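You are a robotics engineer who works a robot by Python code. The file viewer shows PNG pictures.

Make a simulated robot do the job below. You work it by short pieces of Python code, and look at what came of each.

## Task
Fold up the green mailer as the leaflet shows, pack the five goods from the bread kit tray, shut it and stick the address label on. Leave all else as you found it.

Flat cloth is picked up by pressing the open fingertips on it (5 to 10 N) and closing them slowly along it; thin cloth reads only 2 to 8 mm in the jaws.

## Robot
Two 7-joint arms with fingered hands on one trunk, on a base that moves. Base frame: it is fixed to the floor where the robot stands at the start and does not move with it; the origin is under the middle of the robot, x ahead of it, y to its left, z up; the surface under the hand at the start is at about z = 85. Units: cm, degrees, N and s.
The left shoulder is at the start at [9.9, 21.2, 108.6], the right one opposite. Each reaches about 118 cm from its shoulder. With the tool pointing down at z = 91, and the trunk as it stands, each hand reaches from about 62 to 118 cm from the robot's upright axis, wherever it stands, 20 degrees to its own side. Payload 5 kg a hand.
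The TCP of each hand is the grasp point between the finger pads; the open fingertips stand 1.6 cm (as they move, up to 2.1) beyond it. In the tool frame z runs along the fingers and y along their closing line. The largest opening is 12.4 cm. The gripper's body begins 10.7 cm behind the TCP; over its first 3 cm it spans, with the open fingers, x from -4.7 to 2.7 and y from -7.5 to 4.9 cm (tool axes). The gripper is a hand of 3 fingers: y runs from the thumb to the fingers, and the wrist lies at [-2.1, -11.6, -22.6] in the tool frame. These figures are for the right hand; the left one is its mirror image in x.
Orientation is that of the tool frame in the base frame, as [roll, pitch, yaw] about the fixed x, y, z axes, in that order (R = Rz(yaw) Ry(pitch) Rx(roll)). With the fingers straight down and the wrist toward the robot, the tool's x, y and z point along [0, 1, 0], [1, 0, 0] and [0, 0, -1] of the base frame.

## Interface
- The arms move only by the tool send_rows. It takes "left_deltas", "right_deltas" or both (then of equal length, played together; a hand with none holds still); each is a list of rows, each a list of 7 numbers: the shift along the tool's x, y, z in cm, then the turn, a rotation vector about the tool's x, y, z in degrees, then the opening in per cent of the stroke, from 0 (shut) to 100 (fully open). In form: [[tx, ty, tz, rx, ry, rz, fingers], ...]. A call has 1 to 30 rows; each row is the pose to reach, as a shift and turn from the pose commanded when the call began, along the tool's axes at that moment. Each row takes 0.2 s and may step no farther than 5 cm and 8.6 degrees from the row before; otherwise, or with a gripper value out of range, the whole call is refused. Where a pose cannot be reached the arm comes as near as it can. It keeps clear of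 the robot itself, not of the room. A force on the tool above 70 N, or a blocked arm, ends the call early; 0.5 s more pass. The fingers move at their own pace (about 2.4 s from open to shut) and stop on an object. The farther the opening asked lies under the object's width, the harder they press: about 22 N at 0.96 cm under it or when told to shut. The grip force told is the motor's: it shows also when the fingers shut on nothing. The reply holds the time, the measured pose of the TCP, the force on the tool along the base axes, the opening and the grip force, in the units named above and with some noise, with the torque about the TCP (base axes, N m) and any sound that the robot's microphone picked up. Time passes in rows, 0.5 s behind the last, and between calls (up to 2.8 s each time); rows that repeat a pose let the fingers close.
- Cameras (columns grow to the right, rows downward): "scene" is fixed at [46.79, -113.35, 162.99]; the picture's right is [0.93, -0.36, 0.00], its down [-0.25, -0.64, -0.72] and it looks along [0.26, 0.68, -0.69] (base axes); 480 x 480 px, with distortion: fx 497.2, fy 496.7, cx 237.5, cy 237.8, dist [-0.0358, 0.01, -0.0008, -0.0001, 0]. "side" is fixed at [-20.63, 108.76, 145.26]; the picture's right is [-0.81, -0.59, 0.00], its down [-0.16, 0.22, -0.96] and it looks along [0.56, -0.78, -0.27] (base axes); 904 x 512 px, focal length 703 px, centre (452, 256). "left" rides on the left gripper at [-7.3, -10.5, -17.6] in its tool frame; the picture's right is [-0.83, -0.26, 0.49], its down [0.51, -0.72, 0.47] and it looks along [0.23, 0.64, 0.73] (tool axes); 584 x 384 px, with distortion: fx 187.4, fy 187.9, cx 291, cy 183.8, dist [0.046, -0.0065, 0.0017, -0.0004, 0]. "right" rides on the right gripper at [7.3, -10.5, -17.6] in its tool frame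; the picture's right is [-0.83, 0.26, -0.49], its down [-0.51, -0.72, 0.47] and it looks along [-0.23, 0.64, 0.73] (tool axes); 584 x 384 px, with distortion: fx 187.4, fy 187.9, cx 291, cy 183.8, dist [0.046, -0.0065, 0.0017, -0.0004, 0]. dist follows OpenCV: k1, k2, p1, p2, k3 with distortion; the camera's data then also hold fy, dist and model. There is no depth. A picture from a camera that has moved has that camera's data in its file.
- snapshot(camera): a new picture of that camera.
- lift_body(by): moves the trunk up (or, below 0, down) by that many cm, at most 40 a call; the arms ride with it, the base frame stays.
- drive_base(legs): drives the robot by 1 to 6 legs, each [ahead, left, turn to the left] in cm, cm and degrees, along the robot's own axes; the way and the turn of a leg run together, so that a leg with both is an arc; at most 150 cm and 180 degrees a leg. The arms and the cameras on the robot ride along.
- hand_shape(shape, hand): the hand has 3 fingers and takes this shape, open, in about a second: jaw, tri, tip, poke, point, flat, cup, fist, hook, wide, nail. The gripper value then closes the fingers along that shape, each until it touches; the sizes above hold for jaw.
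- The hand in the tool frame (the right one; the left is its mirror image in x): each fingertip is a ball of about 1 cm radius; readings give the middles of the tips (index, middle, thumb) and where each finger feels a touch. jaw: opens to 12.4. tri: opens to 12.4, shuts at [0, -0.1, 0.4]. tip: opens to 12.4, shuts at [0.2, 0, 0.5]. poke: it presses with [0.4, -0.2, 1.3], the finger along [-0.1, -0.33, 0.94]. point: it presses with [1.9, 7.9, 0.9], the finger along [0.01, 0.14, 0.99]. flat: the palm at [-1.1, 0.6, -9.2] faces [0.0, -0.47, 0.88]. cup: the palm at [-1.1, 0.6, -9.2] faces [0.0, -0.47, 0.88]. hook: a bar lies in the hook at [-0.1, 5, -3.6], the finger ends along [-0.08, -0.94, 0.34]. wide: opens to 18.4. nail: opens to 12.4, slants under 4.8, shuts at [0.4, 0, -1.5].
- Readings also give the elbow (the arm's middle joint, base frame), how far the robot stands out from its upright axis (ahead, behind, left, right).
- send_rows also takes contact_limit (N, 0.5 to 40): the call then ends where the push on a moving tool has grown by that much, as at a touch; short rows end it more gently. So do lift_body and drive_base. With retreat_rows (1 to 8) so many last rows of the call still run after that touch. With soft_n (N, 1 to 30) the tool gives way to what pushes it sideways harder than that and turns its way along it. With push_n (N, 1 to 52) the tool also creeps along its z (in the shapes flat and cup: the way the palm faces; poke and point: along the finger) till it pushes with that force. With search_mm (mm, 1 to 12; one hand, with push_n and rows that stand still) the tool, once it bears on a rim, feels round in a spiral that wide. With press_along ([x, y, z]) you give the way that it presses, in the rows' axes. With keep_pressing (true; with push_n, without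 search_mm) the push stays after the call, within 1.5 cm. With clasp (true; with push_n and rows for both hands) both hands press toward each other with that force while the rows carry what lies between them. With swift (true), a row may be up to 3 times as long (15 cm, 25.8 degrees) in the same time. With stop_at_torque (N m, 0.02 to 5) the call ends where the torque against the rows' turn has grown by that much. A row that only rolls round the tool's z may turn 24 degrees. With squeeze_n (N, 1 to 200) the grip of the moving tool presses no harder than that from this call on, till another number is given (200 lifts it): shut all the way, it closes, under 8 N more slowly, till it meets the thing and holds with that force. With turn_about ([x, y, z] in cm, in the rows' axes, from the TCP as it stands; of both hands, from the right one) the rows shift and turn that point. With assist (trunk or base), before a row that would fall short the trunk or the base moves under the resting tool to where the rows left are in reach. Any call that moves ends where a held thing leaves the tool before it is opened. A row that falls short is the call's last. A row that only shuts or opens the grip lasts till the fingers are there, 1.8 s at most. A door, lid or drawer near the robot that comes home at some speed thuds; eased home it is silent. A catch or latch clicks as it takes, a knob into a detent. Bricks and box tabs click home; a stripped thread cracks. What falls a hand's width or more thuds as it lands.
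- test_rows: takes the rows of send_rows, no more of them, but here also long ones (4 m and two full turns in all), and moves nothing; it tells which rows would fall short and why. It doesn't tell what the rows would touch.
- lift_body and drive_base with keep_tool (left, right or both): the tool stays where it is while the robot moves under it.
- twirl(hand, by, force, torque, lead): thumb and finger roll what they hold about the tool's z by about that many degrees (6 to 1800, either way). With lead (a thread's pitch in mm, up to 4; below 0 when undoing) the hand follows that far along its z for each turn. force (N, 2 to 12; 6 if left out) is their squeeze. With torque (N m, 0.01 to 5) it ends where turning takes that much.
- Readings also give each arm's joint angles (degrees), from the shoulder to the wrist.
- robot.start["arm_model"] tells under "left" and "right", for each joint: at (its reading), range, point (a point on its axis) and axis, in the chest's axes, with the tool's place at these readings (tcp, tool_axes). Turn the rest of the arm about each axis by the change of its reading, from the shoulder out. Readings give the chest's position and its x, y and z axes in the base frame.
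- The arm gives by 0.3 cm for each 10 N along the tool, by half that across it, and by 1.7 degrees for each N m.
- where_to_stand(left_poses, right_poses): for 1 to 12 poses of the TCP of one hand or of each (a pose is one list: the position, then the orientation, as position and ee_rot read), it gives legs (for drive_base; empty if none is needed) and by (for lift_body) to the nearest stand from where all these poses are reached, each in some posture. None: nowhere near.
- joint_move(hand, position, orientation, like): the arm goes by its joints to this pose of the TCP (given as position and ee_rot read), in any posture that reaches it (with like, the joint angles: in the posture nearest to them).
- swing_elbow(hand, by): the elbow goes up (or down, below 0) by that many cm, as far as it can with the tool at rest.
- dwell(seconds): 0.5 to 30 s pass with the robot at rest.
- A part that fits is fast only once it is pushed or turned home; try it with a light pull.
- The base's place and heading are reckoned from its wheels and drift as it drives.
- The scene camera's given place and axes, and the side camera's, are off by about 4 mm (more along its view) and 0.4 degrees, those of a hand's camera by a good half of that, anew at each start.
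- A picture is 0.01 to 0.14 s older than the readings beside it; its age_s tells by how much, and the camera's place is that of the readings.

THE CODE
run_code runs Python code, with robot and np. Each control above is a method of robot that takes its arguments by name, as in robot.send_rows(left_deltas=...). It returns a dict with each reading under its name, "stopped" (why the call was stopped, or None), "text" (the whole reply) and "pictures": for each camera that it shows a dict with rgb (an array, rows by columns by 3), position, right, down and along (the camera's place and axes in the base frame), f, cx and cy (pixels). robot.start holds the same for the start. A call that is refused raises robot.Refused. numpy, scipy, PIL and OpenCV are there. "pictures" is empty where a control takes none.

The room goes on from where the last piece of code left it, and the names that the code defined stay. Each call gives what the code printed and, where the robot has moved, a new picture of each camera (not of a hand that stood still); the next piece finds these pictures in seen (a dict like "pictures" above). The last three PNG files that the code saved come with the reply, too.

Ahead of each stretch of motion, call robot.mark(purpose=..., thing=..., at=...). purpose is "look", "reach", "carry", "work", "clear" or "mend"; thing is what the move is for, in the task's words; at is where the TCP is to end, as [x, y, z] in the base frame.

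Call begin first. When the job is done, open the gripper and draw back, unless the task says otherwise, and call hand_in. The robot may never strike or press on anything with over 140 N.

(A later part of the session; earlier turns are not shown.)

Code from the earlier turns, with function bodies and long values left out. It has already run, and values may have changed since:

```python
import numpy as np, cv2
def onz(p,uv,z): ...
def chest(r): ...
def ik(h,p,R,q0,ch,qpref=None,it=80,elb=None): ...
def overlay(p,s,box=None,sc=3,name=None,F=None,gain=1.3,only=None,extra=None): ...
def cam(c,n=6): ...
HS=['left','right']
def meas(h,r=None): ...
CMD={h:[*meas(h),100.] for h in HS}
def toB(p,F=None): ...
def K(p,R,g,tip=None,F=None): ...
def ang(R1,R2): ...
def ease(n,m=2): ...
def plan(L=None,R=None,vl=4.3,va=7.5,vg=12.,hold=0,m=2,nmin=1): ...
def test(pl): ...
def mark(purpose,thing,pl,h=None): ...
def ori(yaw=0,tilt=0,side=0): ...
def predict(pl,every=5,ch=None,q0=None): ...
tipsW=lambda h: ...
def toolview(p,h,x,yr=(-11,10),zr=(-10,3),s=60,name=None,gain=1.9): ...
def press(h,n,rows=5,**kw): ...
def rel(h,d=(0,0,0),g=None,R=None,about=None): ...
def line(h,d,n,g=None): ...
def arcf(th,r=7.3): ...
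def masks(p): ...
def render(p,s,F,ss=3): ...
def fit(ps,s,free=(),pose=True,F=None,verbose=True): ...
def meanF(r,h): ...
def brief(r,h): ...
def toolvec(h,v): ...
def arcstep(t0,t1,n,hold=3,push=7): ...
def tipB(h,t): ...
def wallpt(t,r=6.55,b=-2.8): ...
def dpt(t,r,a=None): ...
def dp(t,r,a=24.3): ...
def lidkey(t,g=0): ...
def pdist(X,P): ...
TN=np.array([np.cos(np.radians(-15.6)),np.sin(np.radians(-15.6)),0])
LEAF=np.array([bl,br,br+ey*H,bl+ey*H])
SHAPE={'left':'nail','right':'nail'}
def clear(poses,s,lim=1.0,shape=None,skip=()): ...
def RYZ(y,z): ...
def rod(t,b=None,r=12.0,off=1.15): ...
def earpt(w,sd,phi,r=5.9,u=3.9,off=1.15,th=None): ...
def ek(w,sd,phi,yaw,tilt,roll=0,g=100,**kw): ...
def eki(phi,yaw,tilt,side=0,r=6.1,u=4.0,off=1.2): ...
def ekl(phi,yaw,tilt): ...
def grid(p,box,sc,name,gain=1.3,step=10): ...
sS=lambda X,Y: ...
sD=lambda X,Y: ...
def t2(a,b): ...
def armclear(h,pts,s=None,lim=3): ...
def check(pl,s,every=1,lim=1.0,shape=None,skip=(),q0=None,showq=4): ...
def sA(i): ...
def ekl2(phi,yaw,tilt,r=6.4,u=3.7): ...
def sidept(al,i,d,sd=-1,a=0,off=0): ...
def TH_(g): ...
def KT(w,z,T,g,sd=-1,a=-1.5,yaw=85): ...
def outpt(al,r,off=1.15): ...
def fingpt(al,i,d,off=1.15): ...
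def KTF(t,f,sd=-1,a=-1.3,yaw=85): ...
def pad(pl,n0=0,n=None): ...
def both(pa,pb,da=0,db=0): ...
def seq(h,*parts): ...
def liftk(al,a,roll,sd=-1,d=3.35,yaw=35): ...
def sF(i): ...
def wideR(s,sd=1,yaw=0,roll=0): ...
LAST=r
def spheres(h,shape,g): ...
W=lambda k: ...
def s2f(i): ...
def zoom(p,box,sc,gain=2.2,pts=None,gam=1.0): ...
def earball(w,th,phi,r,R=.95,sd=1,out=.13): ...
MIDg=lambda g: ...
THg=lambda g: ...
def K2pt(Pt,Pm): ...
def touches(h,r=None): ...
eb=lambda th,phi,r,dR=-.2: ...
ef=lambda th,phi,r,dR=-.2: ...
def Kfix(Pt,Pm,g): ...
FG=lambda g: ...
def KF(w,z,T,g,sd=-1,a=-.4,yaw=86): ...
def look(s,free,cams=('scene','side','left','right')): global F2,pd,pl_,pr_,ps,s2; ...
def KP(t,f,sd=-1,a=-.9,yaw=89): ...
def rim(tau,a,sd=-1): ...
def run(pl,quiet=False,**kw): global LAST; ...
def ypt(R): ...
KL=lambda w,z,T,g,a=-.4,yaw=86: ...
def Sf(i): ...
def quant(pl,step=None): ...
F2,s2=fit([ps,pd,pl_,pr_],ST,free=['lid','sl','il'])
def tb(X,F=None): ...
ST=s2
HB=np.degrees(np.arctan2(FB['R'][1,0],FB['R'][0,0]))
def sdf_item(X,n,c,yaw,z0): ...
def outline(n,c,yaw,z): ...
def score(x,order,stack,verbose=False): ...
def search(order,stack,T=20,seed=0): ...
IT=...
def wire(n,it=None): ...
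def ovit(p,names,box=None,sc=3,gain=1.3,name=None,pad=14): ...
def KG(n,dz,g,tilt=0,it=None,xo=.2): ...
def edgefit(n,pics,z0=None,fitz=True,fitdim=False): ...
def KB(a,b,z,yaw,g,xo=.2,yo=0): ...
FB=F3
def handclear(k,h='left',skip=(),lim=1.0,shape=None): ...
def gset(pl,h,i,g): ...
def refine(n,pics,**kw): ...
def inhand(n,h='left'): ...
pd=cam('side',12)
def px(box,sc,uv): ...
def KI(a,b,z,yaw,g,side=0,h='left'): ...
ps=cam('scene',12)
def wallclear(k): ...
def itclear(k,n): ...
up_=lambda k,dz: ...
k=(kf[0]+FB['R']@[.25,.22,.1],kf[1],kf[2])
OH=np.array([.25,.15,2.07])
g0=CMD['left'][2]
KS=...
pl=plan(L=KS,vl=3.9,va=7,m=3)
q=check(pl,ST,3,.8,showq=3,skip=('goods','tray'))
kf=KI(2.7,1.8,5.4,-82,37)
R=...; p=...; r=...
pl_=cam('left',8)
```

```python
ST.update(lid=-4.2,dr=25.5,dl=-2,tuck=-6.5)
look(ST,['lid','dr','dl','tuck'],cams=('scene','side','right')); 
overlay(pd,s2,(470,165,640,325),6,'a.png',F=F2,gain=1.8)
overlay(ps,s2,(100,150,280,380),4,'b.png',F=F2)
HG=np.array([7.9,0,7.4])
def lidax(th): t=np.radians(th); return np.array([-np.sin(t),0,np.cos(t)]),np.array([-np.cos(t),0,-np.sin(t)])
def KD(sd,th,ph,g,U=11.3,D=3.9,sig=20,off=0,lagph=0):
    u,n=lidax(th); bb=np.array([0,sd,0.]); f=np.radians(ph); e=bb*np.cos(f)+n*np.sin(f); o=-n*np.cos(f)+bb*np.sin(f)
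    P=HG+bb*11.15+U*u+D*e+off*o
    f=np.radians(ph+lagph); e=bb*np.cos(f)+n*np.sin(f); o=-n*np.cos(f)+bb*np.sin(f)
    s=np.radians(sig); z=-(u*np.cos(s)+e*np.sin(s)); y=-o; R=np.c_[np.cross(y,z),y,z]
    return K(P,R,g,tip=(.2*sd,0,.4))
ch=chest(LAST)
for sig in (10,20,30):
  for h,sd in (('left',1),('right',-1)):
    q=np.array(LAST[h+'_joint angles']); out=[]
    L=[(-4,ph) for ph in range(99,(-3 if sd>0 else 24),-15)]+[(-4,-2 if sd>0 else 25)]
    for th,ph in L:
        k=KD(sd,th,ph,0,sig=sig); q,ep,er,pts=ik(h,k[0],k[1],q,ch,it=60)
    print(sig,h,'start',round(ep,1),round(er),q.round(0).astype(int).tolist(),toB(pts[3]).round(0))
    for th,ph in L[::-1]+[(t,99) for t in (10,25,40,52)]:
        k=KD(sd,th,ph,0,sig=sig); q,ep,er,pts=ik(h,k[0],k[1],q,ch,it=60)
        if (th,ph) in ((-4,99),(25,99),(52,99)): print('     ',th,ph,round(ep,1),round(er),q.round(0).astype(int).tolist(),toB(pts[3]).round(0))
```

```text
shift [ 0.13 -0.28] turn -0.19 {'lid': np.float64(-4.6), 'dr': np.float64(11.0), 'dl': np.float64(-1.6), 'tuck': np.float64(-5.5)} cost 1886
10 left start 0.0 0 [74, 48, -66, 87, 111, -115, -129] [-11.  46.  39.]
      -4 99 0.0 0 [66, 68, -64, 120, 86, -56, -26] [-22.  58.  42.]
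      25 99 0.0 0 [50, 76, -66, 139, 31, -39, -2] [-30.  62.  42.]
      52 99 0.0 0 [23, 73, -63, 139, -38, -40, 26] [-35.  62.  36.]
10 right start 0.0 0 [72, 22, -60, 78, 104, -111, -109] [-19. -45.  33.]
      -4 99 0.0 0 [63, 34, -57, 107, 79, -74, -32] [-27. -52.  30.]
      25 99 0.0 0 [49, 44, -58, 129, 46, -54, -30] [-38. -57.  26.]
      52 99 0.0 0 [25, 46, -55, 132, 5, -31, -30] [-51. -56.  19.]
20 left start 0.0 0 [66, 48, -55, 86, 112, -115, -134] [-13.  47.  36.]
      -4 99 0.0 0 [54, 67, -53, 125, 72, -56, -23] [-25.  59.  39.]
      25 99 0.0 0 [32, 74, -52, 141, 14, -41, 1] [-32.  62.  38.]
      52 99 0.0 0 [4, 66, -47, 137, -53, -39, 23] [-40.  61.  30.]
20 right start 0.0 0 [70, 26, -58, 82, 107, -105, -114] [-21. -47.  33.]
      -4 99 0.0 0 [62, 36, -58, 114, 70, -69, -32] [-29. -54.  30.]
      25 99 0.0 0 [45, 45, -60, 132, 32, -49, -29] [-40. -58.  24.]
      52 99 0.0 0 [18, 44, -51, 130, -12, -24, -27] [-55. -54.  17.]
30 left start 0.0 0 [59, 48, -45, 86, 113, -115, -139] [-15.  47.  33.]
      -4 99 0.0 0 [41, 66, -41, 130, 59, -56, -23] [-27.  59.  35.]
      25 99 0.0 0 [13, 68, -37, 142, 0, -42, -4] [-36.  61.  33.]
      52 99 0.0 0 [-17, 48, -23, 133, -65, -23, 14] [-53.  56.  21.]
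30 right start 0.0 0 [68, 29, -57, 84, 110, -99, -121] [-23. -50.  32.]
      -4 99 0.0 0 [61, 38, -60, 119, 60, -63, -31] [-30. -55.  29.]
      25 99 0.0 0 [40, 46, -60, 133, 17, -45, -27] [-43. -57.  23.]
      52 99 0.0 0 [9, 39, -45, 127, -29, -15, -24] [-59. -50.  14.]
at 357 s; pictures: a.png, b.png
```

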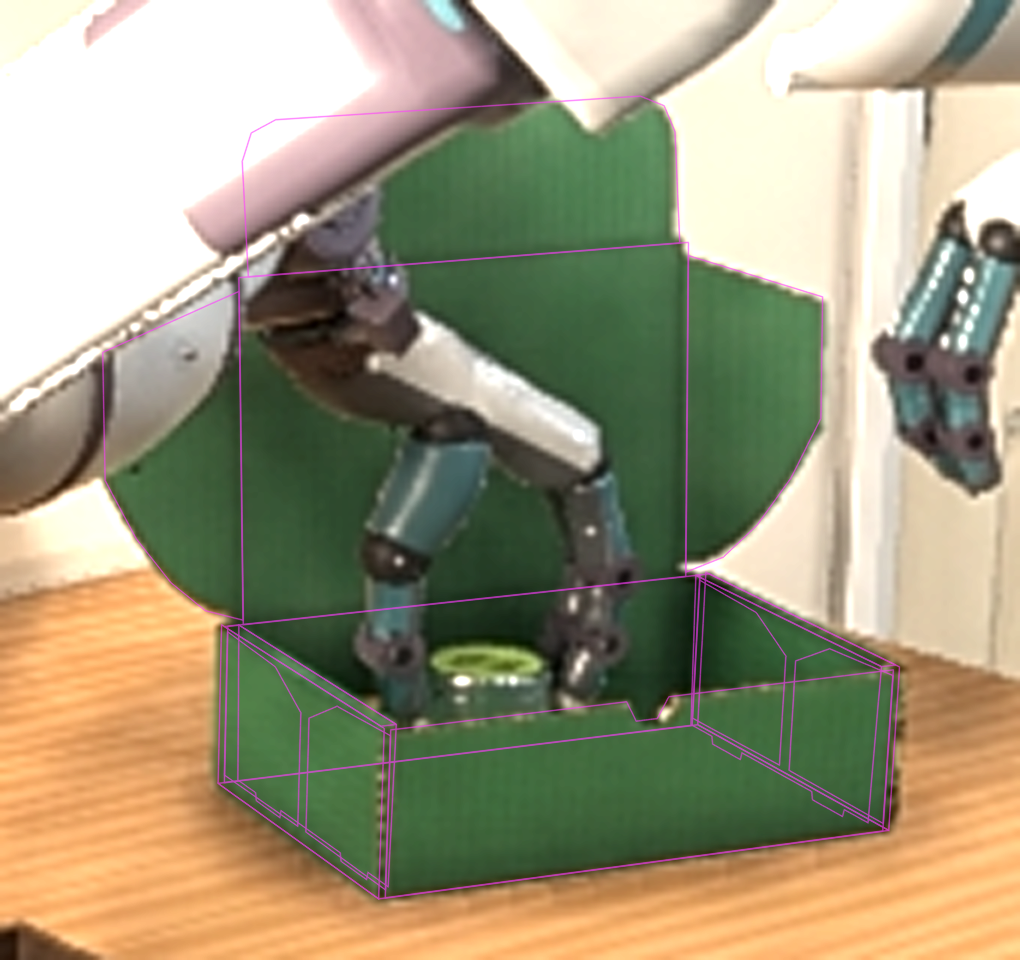

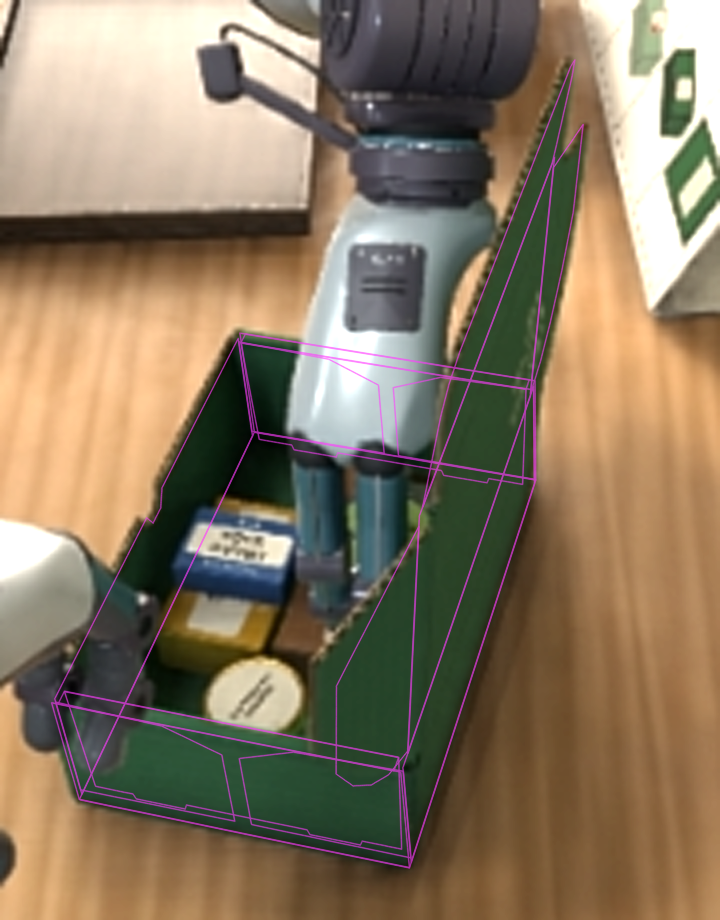

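```python
ST.update(lid=-4.4,dr=24.5,dl=-1.6,tuck=-5.5)
def back(k,d,g=None): return (k[0]-k[1][:,2]*d,k[1],k[2] if g is None else g)
kL=KD(1,-4.4,-1.6,27,sig=22,lagph=16); kR=KD(-1,-4.4,24.5,40,sig=22,lagph=6)
p,R,_=CMD['left']
KL_=[(p+[0,0,3],R,38),K((.5,4,11.5),ori(-88,0),38),K((0,14,17),ori(-115,0,-5),27),K((4.5,21,22.5),ori(-150,0,-15),27),back(kL,5.5),kL]
KR_=[K((0,-22,19.5),ori(110,2,8),40),K((4.5,-20.5,23),ori(138,0,16),40),back(kR,5.5),kR]
pl=plan(L=KL_,R=KR_,vl=3.6,va=7.5,vg=100,m=3); pl=gset(pl,'left',5,27.); pl=gset(pl,'right',0,40.)
q=check(pl,ST,1,1.3,showq=3,skip=('goods','tray')); test(pl)
```

```text
0  l[2.5 1.8 6.5] g38 l.arm0/tuck:2.2 q[39, 48, -44, 113, 71, -65, -27] elb[-23.  49.  24.] r[ -3.7 -21.2  15.2] g40  q[50, 47, -47, 113, 91, -73, -44] elb[-39. -60.  28.] | 
1  l[2.5 1.8 8.2] g38 l.arm0/tuck:2.7 r[ -3.3 -21.4  15.7] g40  | 
2  l[ 1.5  2.6 10.3] g38  r[ -2.8 -21.6  16.4] g40  | 
3  l[ 0.4  5.1 12.4] g38  q[42, 53, -42, 117, 82, -70, -34] elb[-23.  52.  28.] r[ -2.1 -21.8  17.3] g40  q[57, 43, -50, 104, 98, -85, -54] elb[-34. -57.  29.] | 
4  l[ 0.2  8.  14. ] g38  r[ -1.3 -21.9  18.2] g40  | 
5  l[ 0.1 10.8 15.3] g27  r[ -0.5 -22.   19. ] g40  | 
6  l[ 0.  13.2 16.5] g27  q[47, 57, -40, 111, 101, -86, -58] elb[-22.  54.  32.] r[  0.3 -22.   19.8] g40  q[65, 35, -54, 93, 103, -100, -65] elb[-27. -53.  31.] | 
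7  l[ 0.1 15.1 17.8] g27  r[  1.2 -21.8  20.6] g40  | 
8  l[ 0.7 16.8 18.9] g27  r[  2.2 -21.6  21.3] g40  | 
9  l[ 1.5 18.4 20. ] g27  q[55, 54, -44, 102, 107, -107, -73] elb[-18.  51.  33.] r[  3.1 -21.3  22. ] g40  q[73, 27, -59, 83, 104, -114, -75] elb[-21. -48.  34.] | 
10  l[ 2.6 19.8 21.1] g27  r[  4.1 -20.8  22.7] g40  | 
11  l[ 3.9 20.8 22.1] g27  r[  4.9 -20.1  23.3] g40  | 
12  l[ 5.3 20.9 22.9] g27  q[72, 53, -62, 93, 112, -115, -92] elb[-14.  50.  40.] r[  5.2 -19.6  23.6] g40  q[79, 25, -67, 80, 109, -113, -90] elb[-18. -47.  39.] | 
13  l[ 6.1 20.5 23.3] g27  r[  5.4 -19.2  23.8] g40  | 
14  l[ 6.9 20.  23.5] g27  r[  5.6 -18.7  23.9] g40  | 
15  l[ 7.5 19.4 23.7] g27  q[69, 55, -56, 92, 115, -110, -111] elb[-15.  51.  39.] r[  5.8 -18.3  24.1] g40  q[75, 29, -61, 85, 111, -106, -102] elb[-21. -50.  37.] | 
16  l[ 8.1 18.7 23.9] g27  r[  6.  -17.6  24.2] g40  | 
17  l[ 8.7 17.1 23.9] g27  r[  6.6 -16.2  23.3] g40  | 
18  l[ 8.8 16.2 21.4] g27  q[65, 54, -53, 91, 117, -104, -122] elb[-16.  51.  37.] r[  6.8 -15.6  21.2] g40  q[71, 29, -59, 85, 110, -100, -110] elb[-22. -50.  34.] | 
19  l[ 8.8 15.6 19.8] g27  r[  6.9 -15.2  19.8] g40  | 
20  l[ 8.8 15.4 19. ] g27  q[64, 53, -54, 90, 116, -103, -124] elb[-16.  50.  36.] r[  7.  -15.   19.1] g40  q[70, 28, -60, 84, 108, -99, -111] elb[-22. -49.  33.] | 
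n 21 test: every row is in reach
left fingertips at the last pose, as now bent (base frame): [[70.7, -39.6, 103.4], [69.9, -41.8, 104.3], [78.9, -43.1, 103.2]]
right fingertips at the last pose, as now bent (base frame): [[54.5, -63.9, 103.5], [56.6, -62.9, 104.4], [57.6, -68.5, 103.6]]
at 357 s; pictures: scene, side
```

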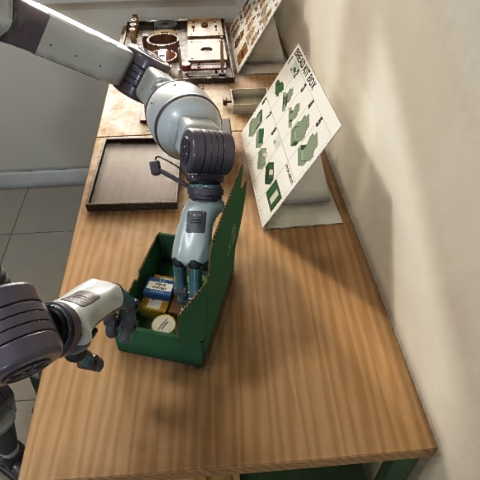

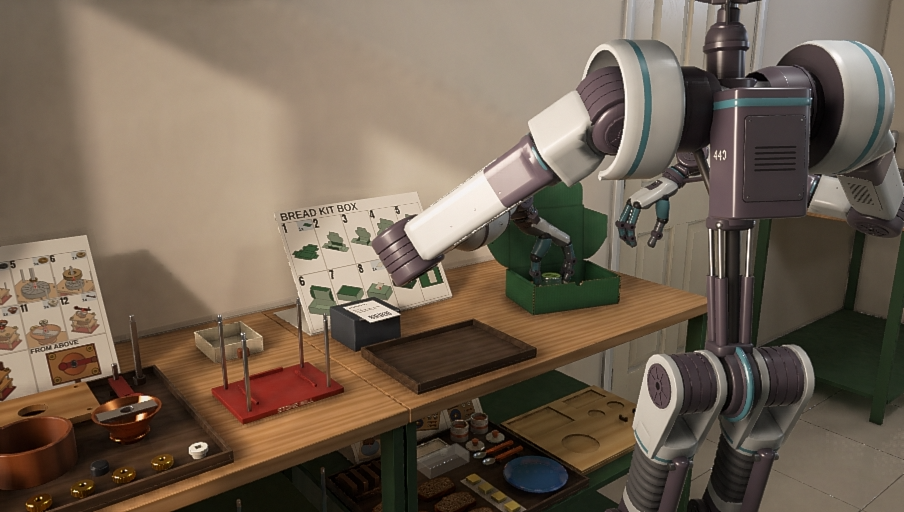

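```python
print('back edge',[round(float(onz(ps,uv,85)[0]@TN),1) for uv in ((436,455),(385,300))])
KL_=[(p+[0,0,3],R,38),K((.5,4,11.5),ori(-88,0),38),K((0,14,17),ori(-112,0,8),27),K((4.5,20.5,22),ori(-146,0,19),27),back(kL,5.0),kL]
KR_=[K((0,-22,19.5),ori(110,2,-8),40),K((4.3,-20,22.5),ori(136,0,-18),40),back(kR,5.0),kR]
pl=plan(L=KL_,R=KR_,vl=3.4,va=7.5,vg=100,m=3); pl=gset(pl,'left',4,27.); pl=gset(pl,'right',0,40.)
q=check(pl,ST,2,1.6,showq=2,skip=('goods','tray')); test(pl)
for h in HS:
    print(h,max(((k[0]+spheres(h,SHAPE[h],k[2])[1]@k[1].T)@TN+spheres(h,SHAPE[h],k[2])[2]).max() for k in pl[h]), min((pdist(k[0]+spheres(h,SHAPE[h],k[2])[1]@k[1].T,LEAF)-spheres(h,SHAPE[h],k[2])[2]).min() for k in pl[h]))
```

```text
back edge [109.7, 111.1]
0  l[2.5 1.8 6.4] g38 l.arm0/tuck:2.2 q[39, 48, -44, 113, 71, -65, -27] elb[-23.  49.  24.] r[ -3.7 -21.2  15.2] g40  q[50, 48, -47, 113, 90, -72, -44] elb[-39. -60.  28.] | 
2  l[ 1.6  2.5 10.1] g38  q[41, 50, -43, 116, 75, -68, -27] elb[-23.  50.  26.] r[ -2.9 -21.6  16.4] g40  q[52, 46, -48, 111, 93, -76, -51] elb[-38. -59.  29.] | 
4  l[ 0.2  7.7 13.8] g27  q[42, 56, -40, 117, 87, -71, -42] elb[-24.  54.  30.] r[ -1.5 -21.9  18. ] g40  q[56, 44, -48, 108, 97, -82, -61] elb[-35. -58.  29.] | 
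6  l[ 0.  13.3 16.6] g27  q[41, 62, -36, 118, 97, -74, -61] elb[-26.  57.  33.] r[  0.1 -22.   19.6] g40  q[59, 42, -49, 104, 99, -87, -71] elb[-33. -57.  30.] | 
8  l[ 0.8 17.1 19. ] g27  q[41, 65, -34, 115, 104, -79, -80] elb[-27.  59.  35.] r[  1.7 -21.6  20.8] g40  q[61, 39, -49, 101, 101, -91, -82] elb[-30. -56.  31.] | 
10  l[ 3.  19.9 21. ] g27  q[43, 65, -32, 110, 110, -88, -97] elb[-26.  58.  36.] r[  3.5 -20.6  22. ] g40  q[63, 36, -49, 98, 102, -95, -92] elb[-28. -54.  31.] | 
12  l[ 5.6 20.1 22.5] g27  q[50, 59, -34, 101, 112, -101, -109] elb[-22.  55.  34.] r[  5.2 -18.9  23.1] g40  q[66, 32, -51, 92, 105, -101, -102] elb[-25. -52.  32.] | 
14  l[ 8.7 17.1 23.6] g27  q[58, 50, -38, 91, 113, -113, -118] elb[-16.  49.  33.] r[  6.7 -15.8  22.8] g40  q[68, 27, -52, 85, 107, -105, -108] elb[-22. -48.  32.] | 
16  l[ 8.8 15.6 19.8] g27  q[56, 48, -39, 90, 110, -111, -120] elb[-16.  48.  31.] r[  7.  -15.1  19.7] g40  q[67, 26, -53, 84, 105, -104, -110] elb[-22. -48.  31.] | 
17  l[ 8.8 15.4 19. ] g27  q[55, 48, -40, 90, 109, -110, -120] elb[-16.  48.  31.] r[  7.  -15.   19.1] g40  q[66, 26, -53, 84, 104, -103, -110] elb[-22. -47.  30.] | 
n 18 test: every row is in reach
left fingertips at the last pose, as now bent (base frame): [[70.7, -39.6, 103.4], [69.9, -41.8, 104.3], [78.9, -43.1, 103.2]]
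right fingertips at the last pose, as now bent (base frame): [[54.5, -63.9, 103.5], [56.6, -62.9, 104.4], [57.6, -68.5, 103.6]]
left 102.59537660163683 9.718597919617
right 81.97347112569948 41.43901024301879
at 357 s; pictures: scene, side
```

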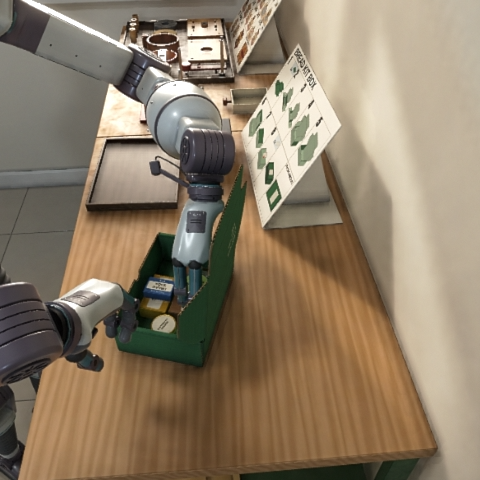

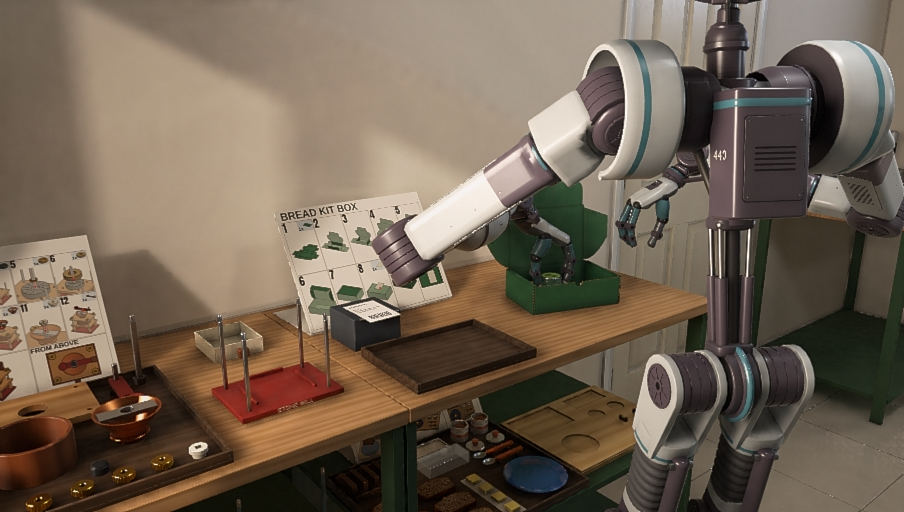

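```python
mark('reach','dust flaps of the lid',pl,'left'); r=run(pl)
ps=cam('scene'); pd=cam('side'); pl_=cam('left',8); pr_=cam('right',8)
overlay(pl_,ST,None,2,'a.png',gain=1.5); overlay(pr_,ST,None,2,'b.png',gain=1.5)
```

```text
t 360.8 stopped: None
left tcp [ 8.83 15.45 18.87] lag [ 0.02  0.07 -0.09] 0.3 F [-0.2 -0.   0.2] w 5.03 gf 0.1 elb [-16.  50.  35.] q [62, 52, -50, 90, 114, -105, -123]
   tips [[-0.88, 3.47, 0.56], [1.5, 3.46, 0.54], [0.01, -3.64, 0.36]] box [[5.26, 15.16, 18.31], [5.9, 13.04, 19.17], [12.35, 16.22, 18.25]]
right tcp [  6.9  -14.91  19.04] lag [-0.11  0.08 -0.06] 0.1 F [-0.5 -0.3 -0.7] w 4.77 gf 0.0 elb [-22. -48.  32.] q [68, 27, -56, 84, 106, -102, -111]
   tips [[0.84, 3.38, 0.47], [-1.6, 3.38, 0.5], [0.0, -3.56, 0.45]] box [[3.64, -13.71, 18.54], [4.85, -11.75, 19.33], [10.01, -16.57, 18.38]]
   >> left joints allow a turn about the tool's z of: [60.0, -120.0]
   >> right joints allow a turn about the tool's z of: [260.0, -70.0]
at 361 s; pictures: scene, right, left, side, a.png, b.png
```

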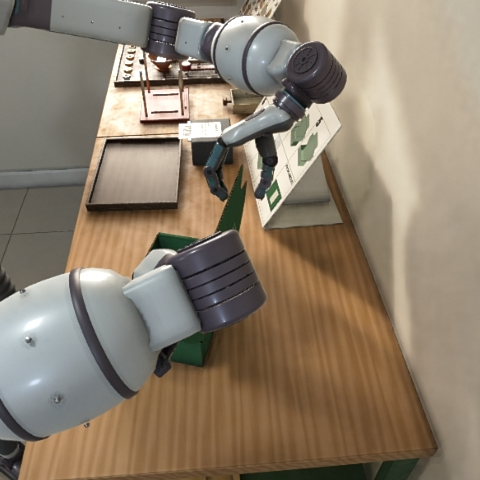

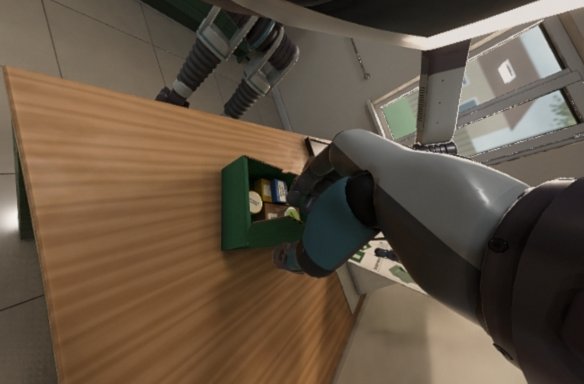

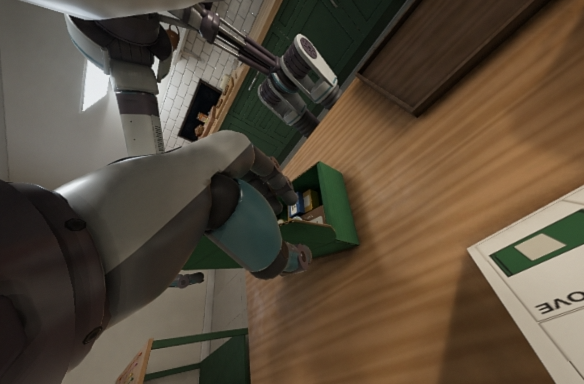

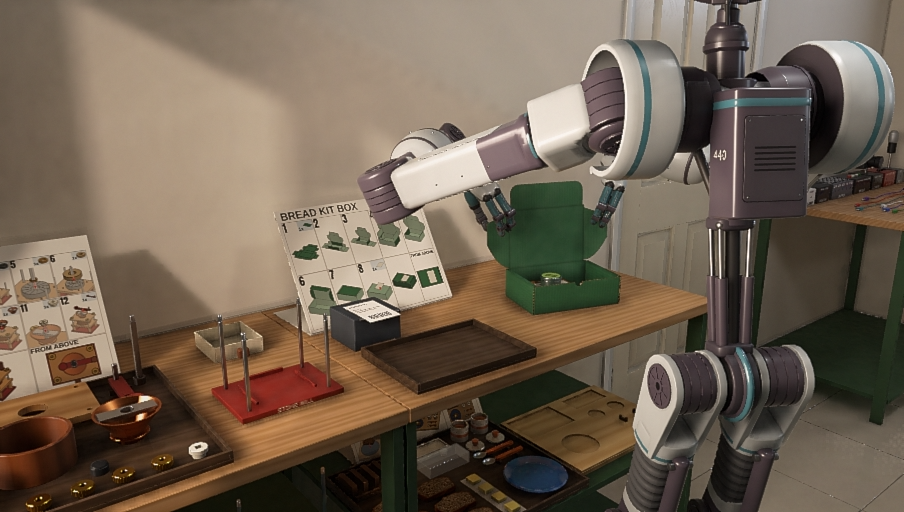

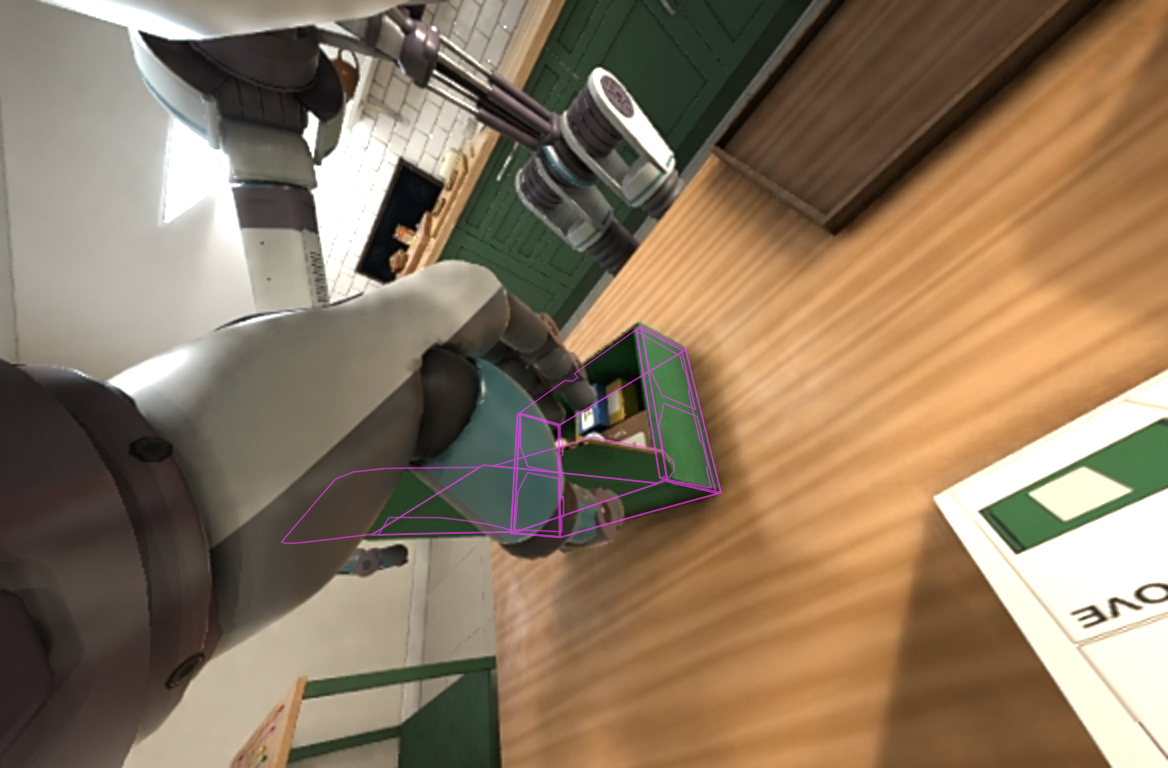

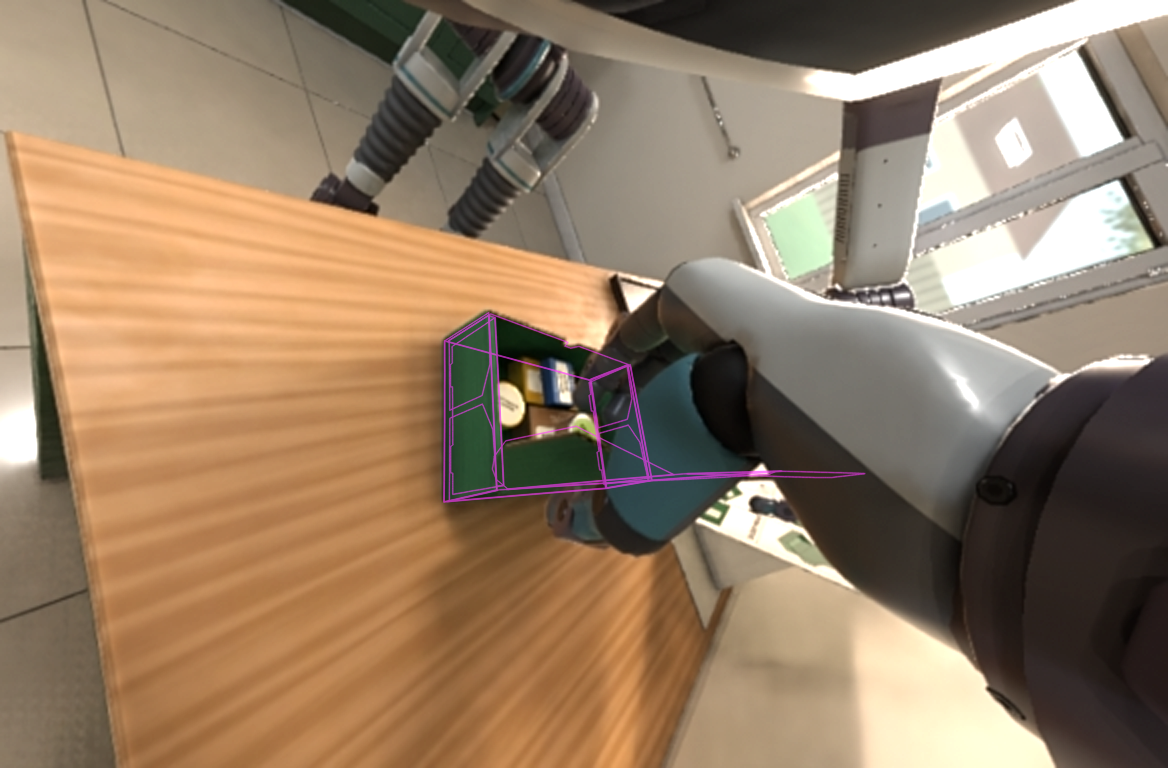

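```python
pl={h:[(*CMD[h][:2],0.)] for h in HS}; mark('work','dust flaps: pinch',pl,'left'); r=run(pl,squeeze_n=12); touches('left'); touches('right')
def flapco(X,sd,th):
    u,n=lidax(th); v=np.asarray(X)-HG-[0,sd*11.15,0]; return round(v@u,2),round(np.hypot(v[1],v@n),2),round(np.degrees(np.arctan2(v@n,v[1]*sd)),1)
N=15; uu=ease(N,2)[0]
pl={'left':[KD(1,-4.4+2.4*x,-1.6+100.6*x,0,sig=22-4*x,lagph=16-12*x) for x in uu],'right':[KD(-1,-4.4+2.4*x,24.5+74.5*x,0,sig=22-4*x,lagph=6-2*x) for x in uu]}
q=check(pl,lambda i:dict(ST,lid=-4.4+2.4*uu[i],dl=-1.6+100.6*uu[i],dr=24.5+74.5*uu[i]),2,1.3,showq=2,skip=('goods','tray','dl','dr')); test(pl)
```

```text
t 363.7 stopped: None
left tcp [ 8.82 15.39 18.85] lag [ 0.01  0.02 -0.11] 0.2 F [-0.4 -0.4 -0.1] w 0.27 gf 12.3 elb [-16.  50.  35.] q [62, 52, -50, 90, 114, -105, -123]
   tips [[-0.77, 0.48, 0.46], [1.48, 0.9, 0.51], [-0.08, -1.28, 0.32]] box [[8.16, 15.8, 18.18], [8.35, 13.65, 18.97], [10.04, 15.67, 18.42]]
right tcp [  6.86 -14.92  19.04] lag [-0.15  0.07 -0.06] 0.1 F [0.9 0.1 0.3] w 0.38 gf 11.8 elb [-22. -48.  32.] q [68, 27, -56, 84, 106, -102, -111]
   tips [[0.77, 0.62, 0.47], [-1.56, 0.69, 0.41], [0.04, -1.23, 0.34]] box [[6.0, -15.07, 18.38], [7.09, -13.19, 19.23], [7.94, -15.47, 18.63]]
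   >> left_mean force: [-0.35, -0.05, 0.03]
   >> left_touch: [[-0.71, -0.23, 0.42], [1.7, 0.17, 0.59], [-0.15, -0.48, 0.16]]
   >> right_mean force: [0.21, -0.01, -0.07]
   >> right_touch: [[0.76, -0.07, 0.41], [-1.48, 0.04, 0.35], [0.03, -0.32, 0.25]]
   >> left joints allow a turn about the tool's z of: [60.0, -120.0]
   >> right joints allow a turn about the tool's z of: [260.0, -70.0]
idx ball [ 8.16 15.8  18.18] touch-ball [0.7  0.14 0.  ]
mid ball [ 8.35 13.65 18.97] touch-ball [ 0.76 -0.04 -0.05]
th ball [10.04 15.67 18.42] touch-ball [-0.79 -0.08  0.19]
meanF [-0.26 -0.23  0.03]
idx ball [  6.   -15.07  18.38] touch-ball [ 0.59 -0.36  0.01]
mid ball [  7.09 -13.19  19.23] touch-ball [ 0.51 -0.41 -0.01]
th ball [  7.94 -15.47  18.63] touch-ball [-0.79  0.44  0.15]
meanF [ 0.18  0.11 -0.07]
0  l[ 8.6 15.4 19. ] g0  q[61, 53, -50, 91, 114, -103, -121] elb[-16.  50.  35.] r[  6.9 -14.9  19.1] g0  q[68, 28, -56, 85, 106, -100, -109] elb[-23. -49.  31.] | 
2  l[ 7.6 15.2 19. ] g0  q[58, 57, -48, 97, 114, -94, -111] elb[-19.  53.  35.] r[  6.2 -14.6  19.1] g0  q[66, 30, -55, 90, 104, -94, -100] elb[-24. -50.  31.] | 
4  l[ 6.5 14.8 19.1] g0  q[55, 61, -47, 103, 112, -83, -99] elb[-21.  55.  36.] r[  5.5 -14.   19.2] g0  q[64, 32, -54, 96, 100, -87, -89] elb[-26. -52.  30.] | 
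6  l[ 5.6 14.1 19.2] g0  q[53, 64, -47, 110, 108, -73, -86] elb[-23.  57.  37.] r[  4.9 -13.3  19.2] g0  q[63, 34, -54, 101, 95, -80, -77] elb[-27. -53.  30.] | 
8  l[ 4.8 13.2 19.2] g0  q[52, 67, -48, 116, 101, -63, -70] elb[-25.  59.  38.] r[  4.5 -12.5  19.2] g0  q[62, 36, -55, 106, 88, -75, -64] elb[-29. -54.  29.] | 
10  l[ 4.3 12.1 19.2] g0  q[51, 69, -49, 121, 90, -57, -50] elb[-26.  59.  39.] r[  4.2 -11.7  19.2] g0  q[61, 36, -55, 110, 80, -71, -50] elb[-29. -54.  29.] | 
12  l[ 4.1 11.  19.2] g0  q[51, 68, -50, 125, 75, -55, -28] elb[-25.  59.  39.] r[  4.1 -10.9  19.2] g0  q[60, 36, -56, 114, 71, -70, -35] elb[-29. -54.  29.] | 
14  l[ 4.2 10.5 19.2] g0  q[51, 67, -50, 127, 68, -57, -17] elb[-25.  59.  38.] r[  4.2 -10.5  19.2] g0  q[60, 36, -56, 115, 66, -70, -27] elb[-29. -53.  28.] | l.midtip/lid:1.2 r.midtip/lid:1.2
n 15 test: every row is in reach
left fingertips at the last pose, as now bent (base frame): [[67.3, -43.3, 103.4], [69.2, -44.6, 103.9], [68.6, -42.0, 103.7]]
right fingertips at the last pose, as now bent (base frame): [[56.4, -59.8, 103.6], [58.0, -61.3, 104.2], [55.5, -61.5, 103.9]]
at 364 s; pictures: scene, right, left, side
```

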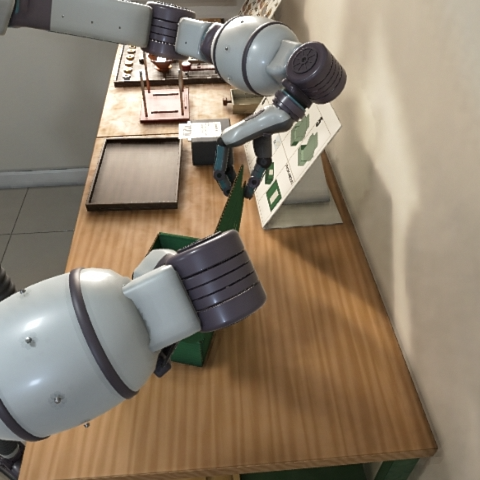

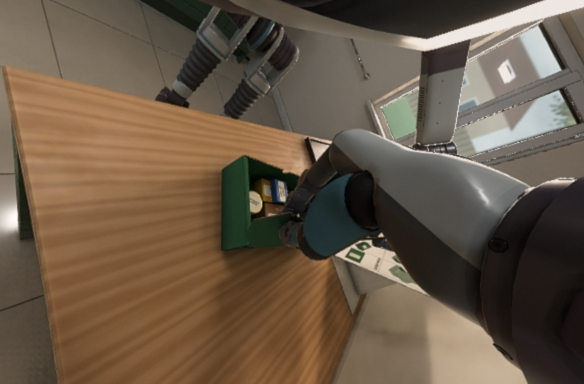

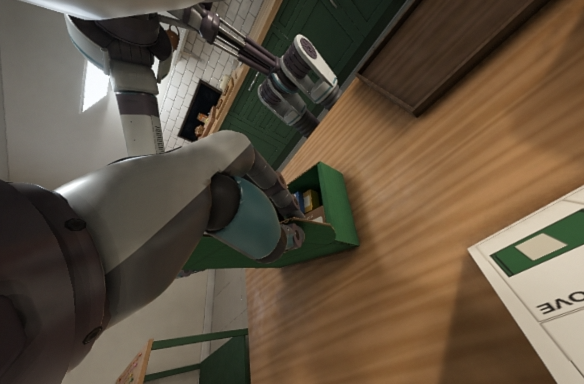

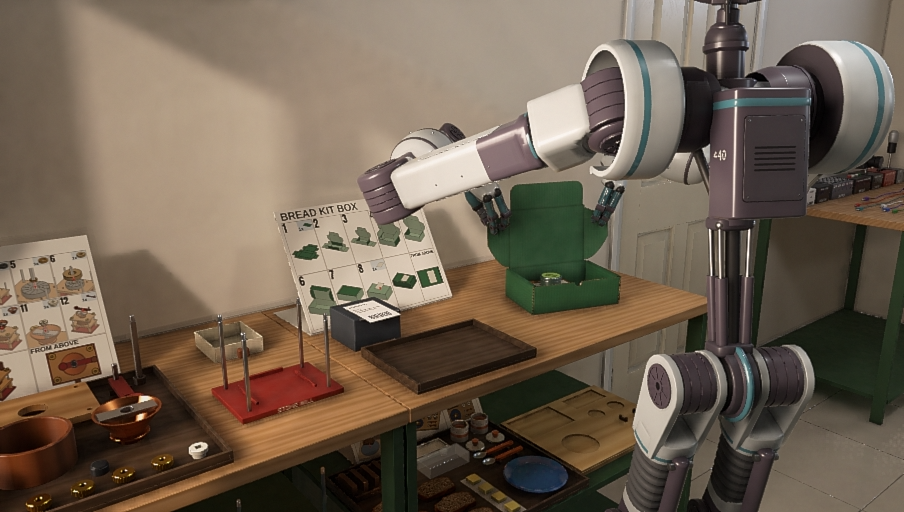

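```python
pl={'left':[KD(1,-4.4+2.4*x,-1.6+100.6*x,0,sig=22-4*x,lagph=16-12*x,off=-.18*x) for x in uu],'right':[KD(-1,-4.4+2.4*x,24.5+74.5*x,0,sig=22-4*x,lagph=6-2*x,off=-.18*x) for x in uu]}
mark('work','dust flaps: fold in',pl,'left'); r=run(pl); touches('left'); touches('right')
print(FB['R'].T@r['left_torque'],FB['R'].T@r['right_torque'])
ST.update(lid=-2,dl=98,dr=98)
look(ST,['lid','tuck'])
overlay(pd,s2,(470,165,640,325),6,'a.png',F=F2,gain=1.8)
overlay(pl_,s2,(180,100,420,330),4,'b.png',F=F2,gain=2); overlay(pr_,s2,(170,100,410,330),4,'c.png',F=F2,gain=2)
```

```text
t 367.1 stopped: None
left tcp [ 4.12 10.4  19.01] lag [-0.06  0.11 -0.15] 0.3 F [-1.7  1.1  0.5] w 0.27 gf 11.7 elb [-25.  59.  38.] q [51, 67, -50, 127, 68, -57, -17]
   tips [[-0.84, 0.4, 0.34], [1.53, 0.61, 0.4], [0.03, -1.3, 0.29]] box [[3.51, 9.85, 18.45], [5.79, 10.16, 19.04], [3.93, 11.69, 18.75]]
right tcp [  4.05 -10.42  19.16] lag [-0.12 -0.13  0.  ] 0.3 F [-0.  -1.4 -0.4] w 0.1 gf 12.0 elb [-30. -53.  28.] q [60, 36, -57, 115, 66, -70, -28]
   tips [[0.92, 0.59, 0.54], [-1.56, 0.69, 0.41], [0.04, -1.23, 0.34]] box [[3.47, -9.69, 18.38], [5.78, -10.11, 19.2], [3.83, -11.64, 18.83]]
   >> left_touch: [[-0.79, -0.23, 0.41], [1.62, -0.04, 0.57], [-0.07, -0.62, 0.32]]
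   >> right_touch: [[0.85, -0.11, 0.39], [-1.52, 0.07, 0.34], [0.17, -0.41, 0.31]]
   >> left joints allow a turn about the tool's z of: [200.0, -170.0]
   >> right joints allow a turn about the tool's z of: [160.0, -180.0]
idx ball [ 3.51  9.85 18.45] touch-ball [-0.08  0.63 -0.05]
mid ball [ 5.79 10.16 19.04] touch-ball [-0.02  0.66 -0.13]
th ball [ 3.93 11.69 18.75] touch-ball [ 0.07 -0.68 -0.06]
meanF None
idx ball [ 3.47 -9.69 18.38] touch-ball [-0.13 -0.69  0.17]
mid ball [  5.78 -10.11  19.2 ] touch-ball [-0.2  -0.59  0.06]
th ball [  3.83 -11.64  18.83] touch-ball [ 0.05  0.83 -0.01]
meanF None
[ 0.013983    0.03323366 -0.04      ] [0.02219751 0.00269643 0.03      ]
shift [-0.54 -0.04] turn -0.23 {'lid': np.float64(-5.0), 'tuck': np.float64(0.1)} cost 6537
at 367 s; pictures: scene, right, left, side, a.png, b.png, c.png
```

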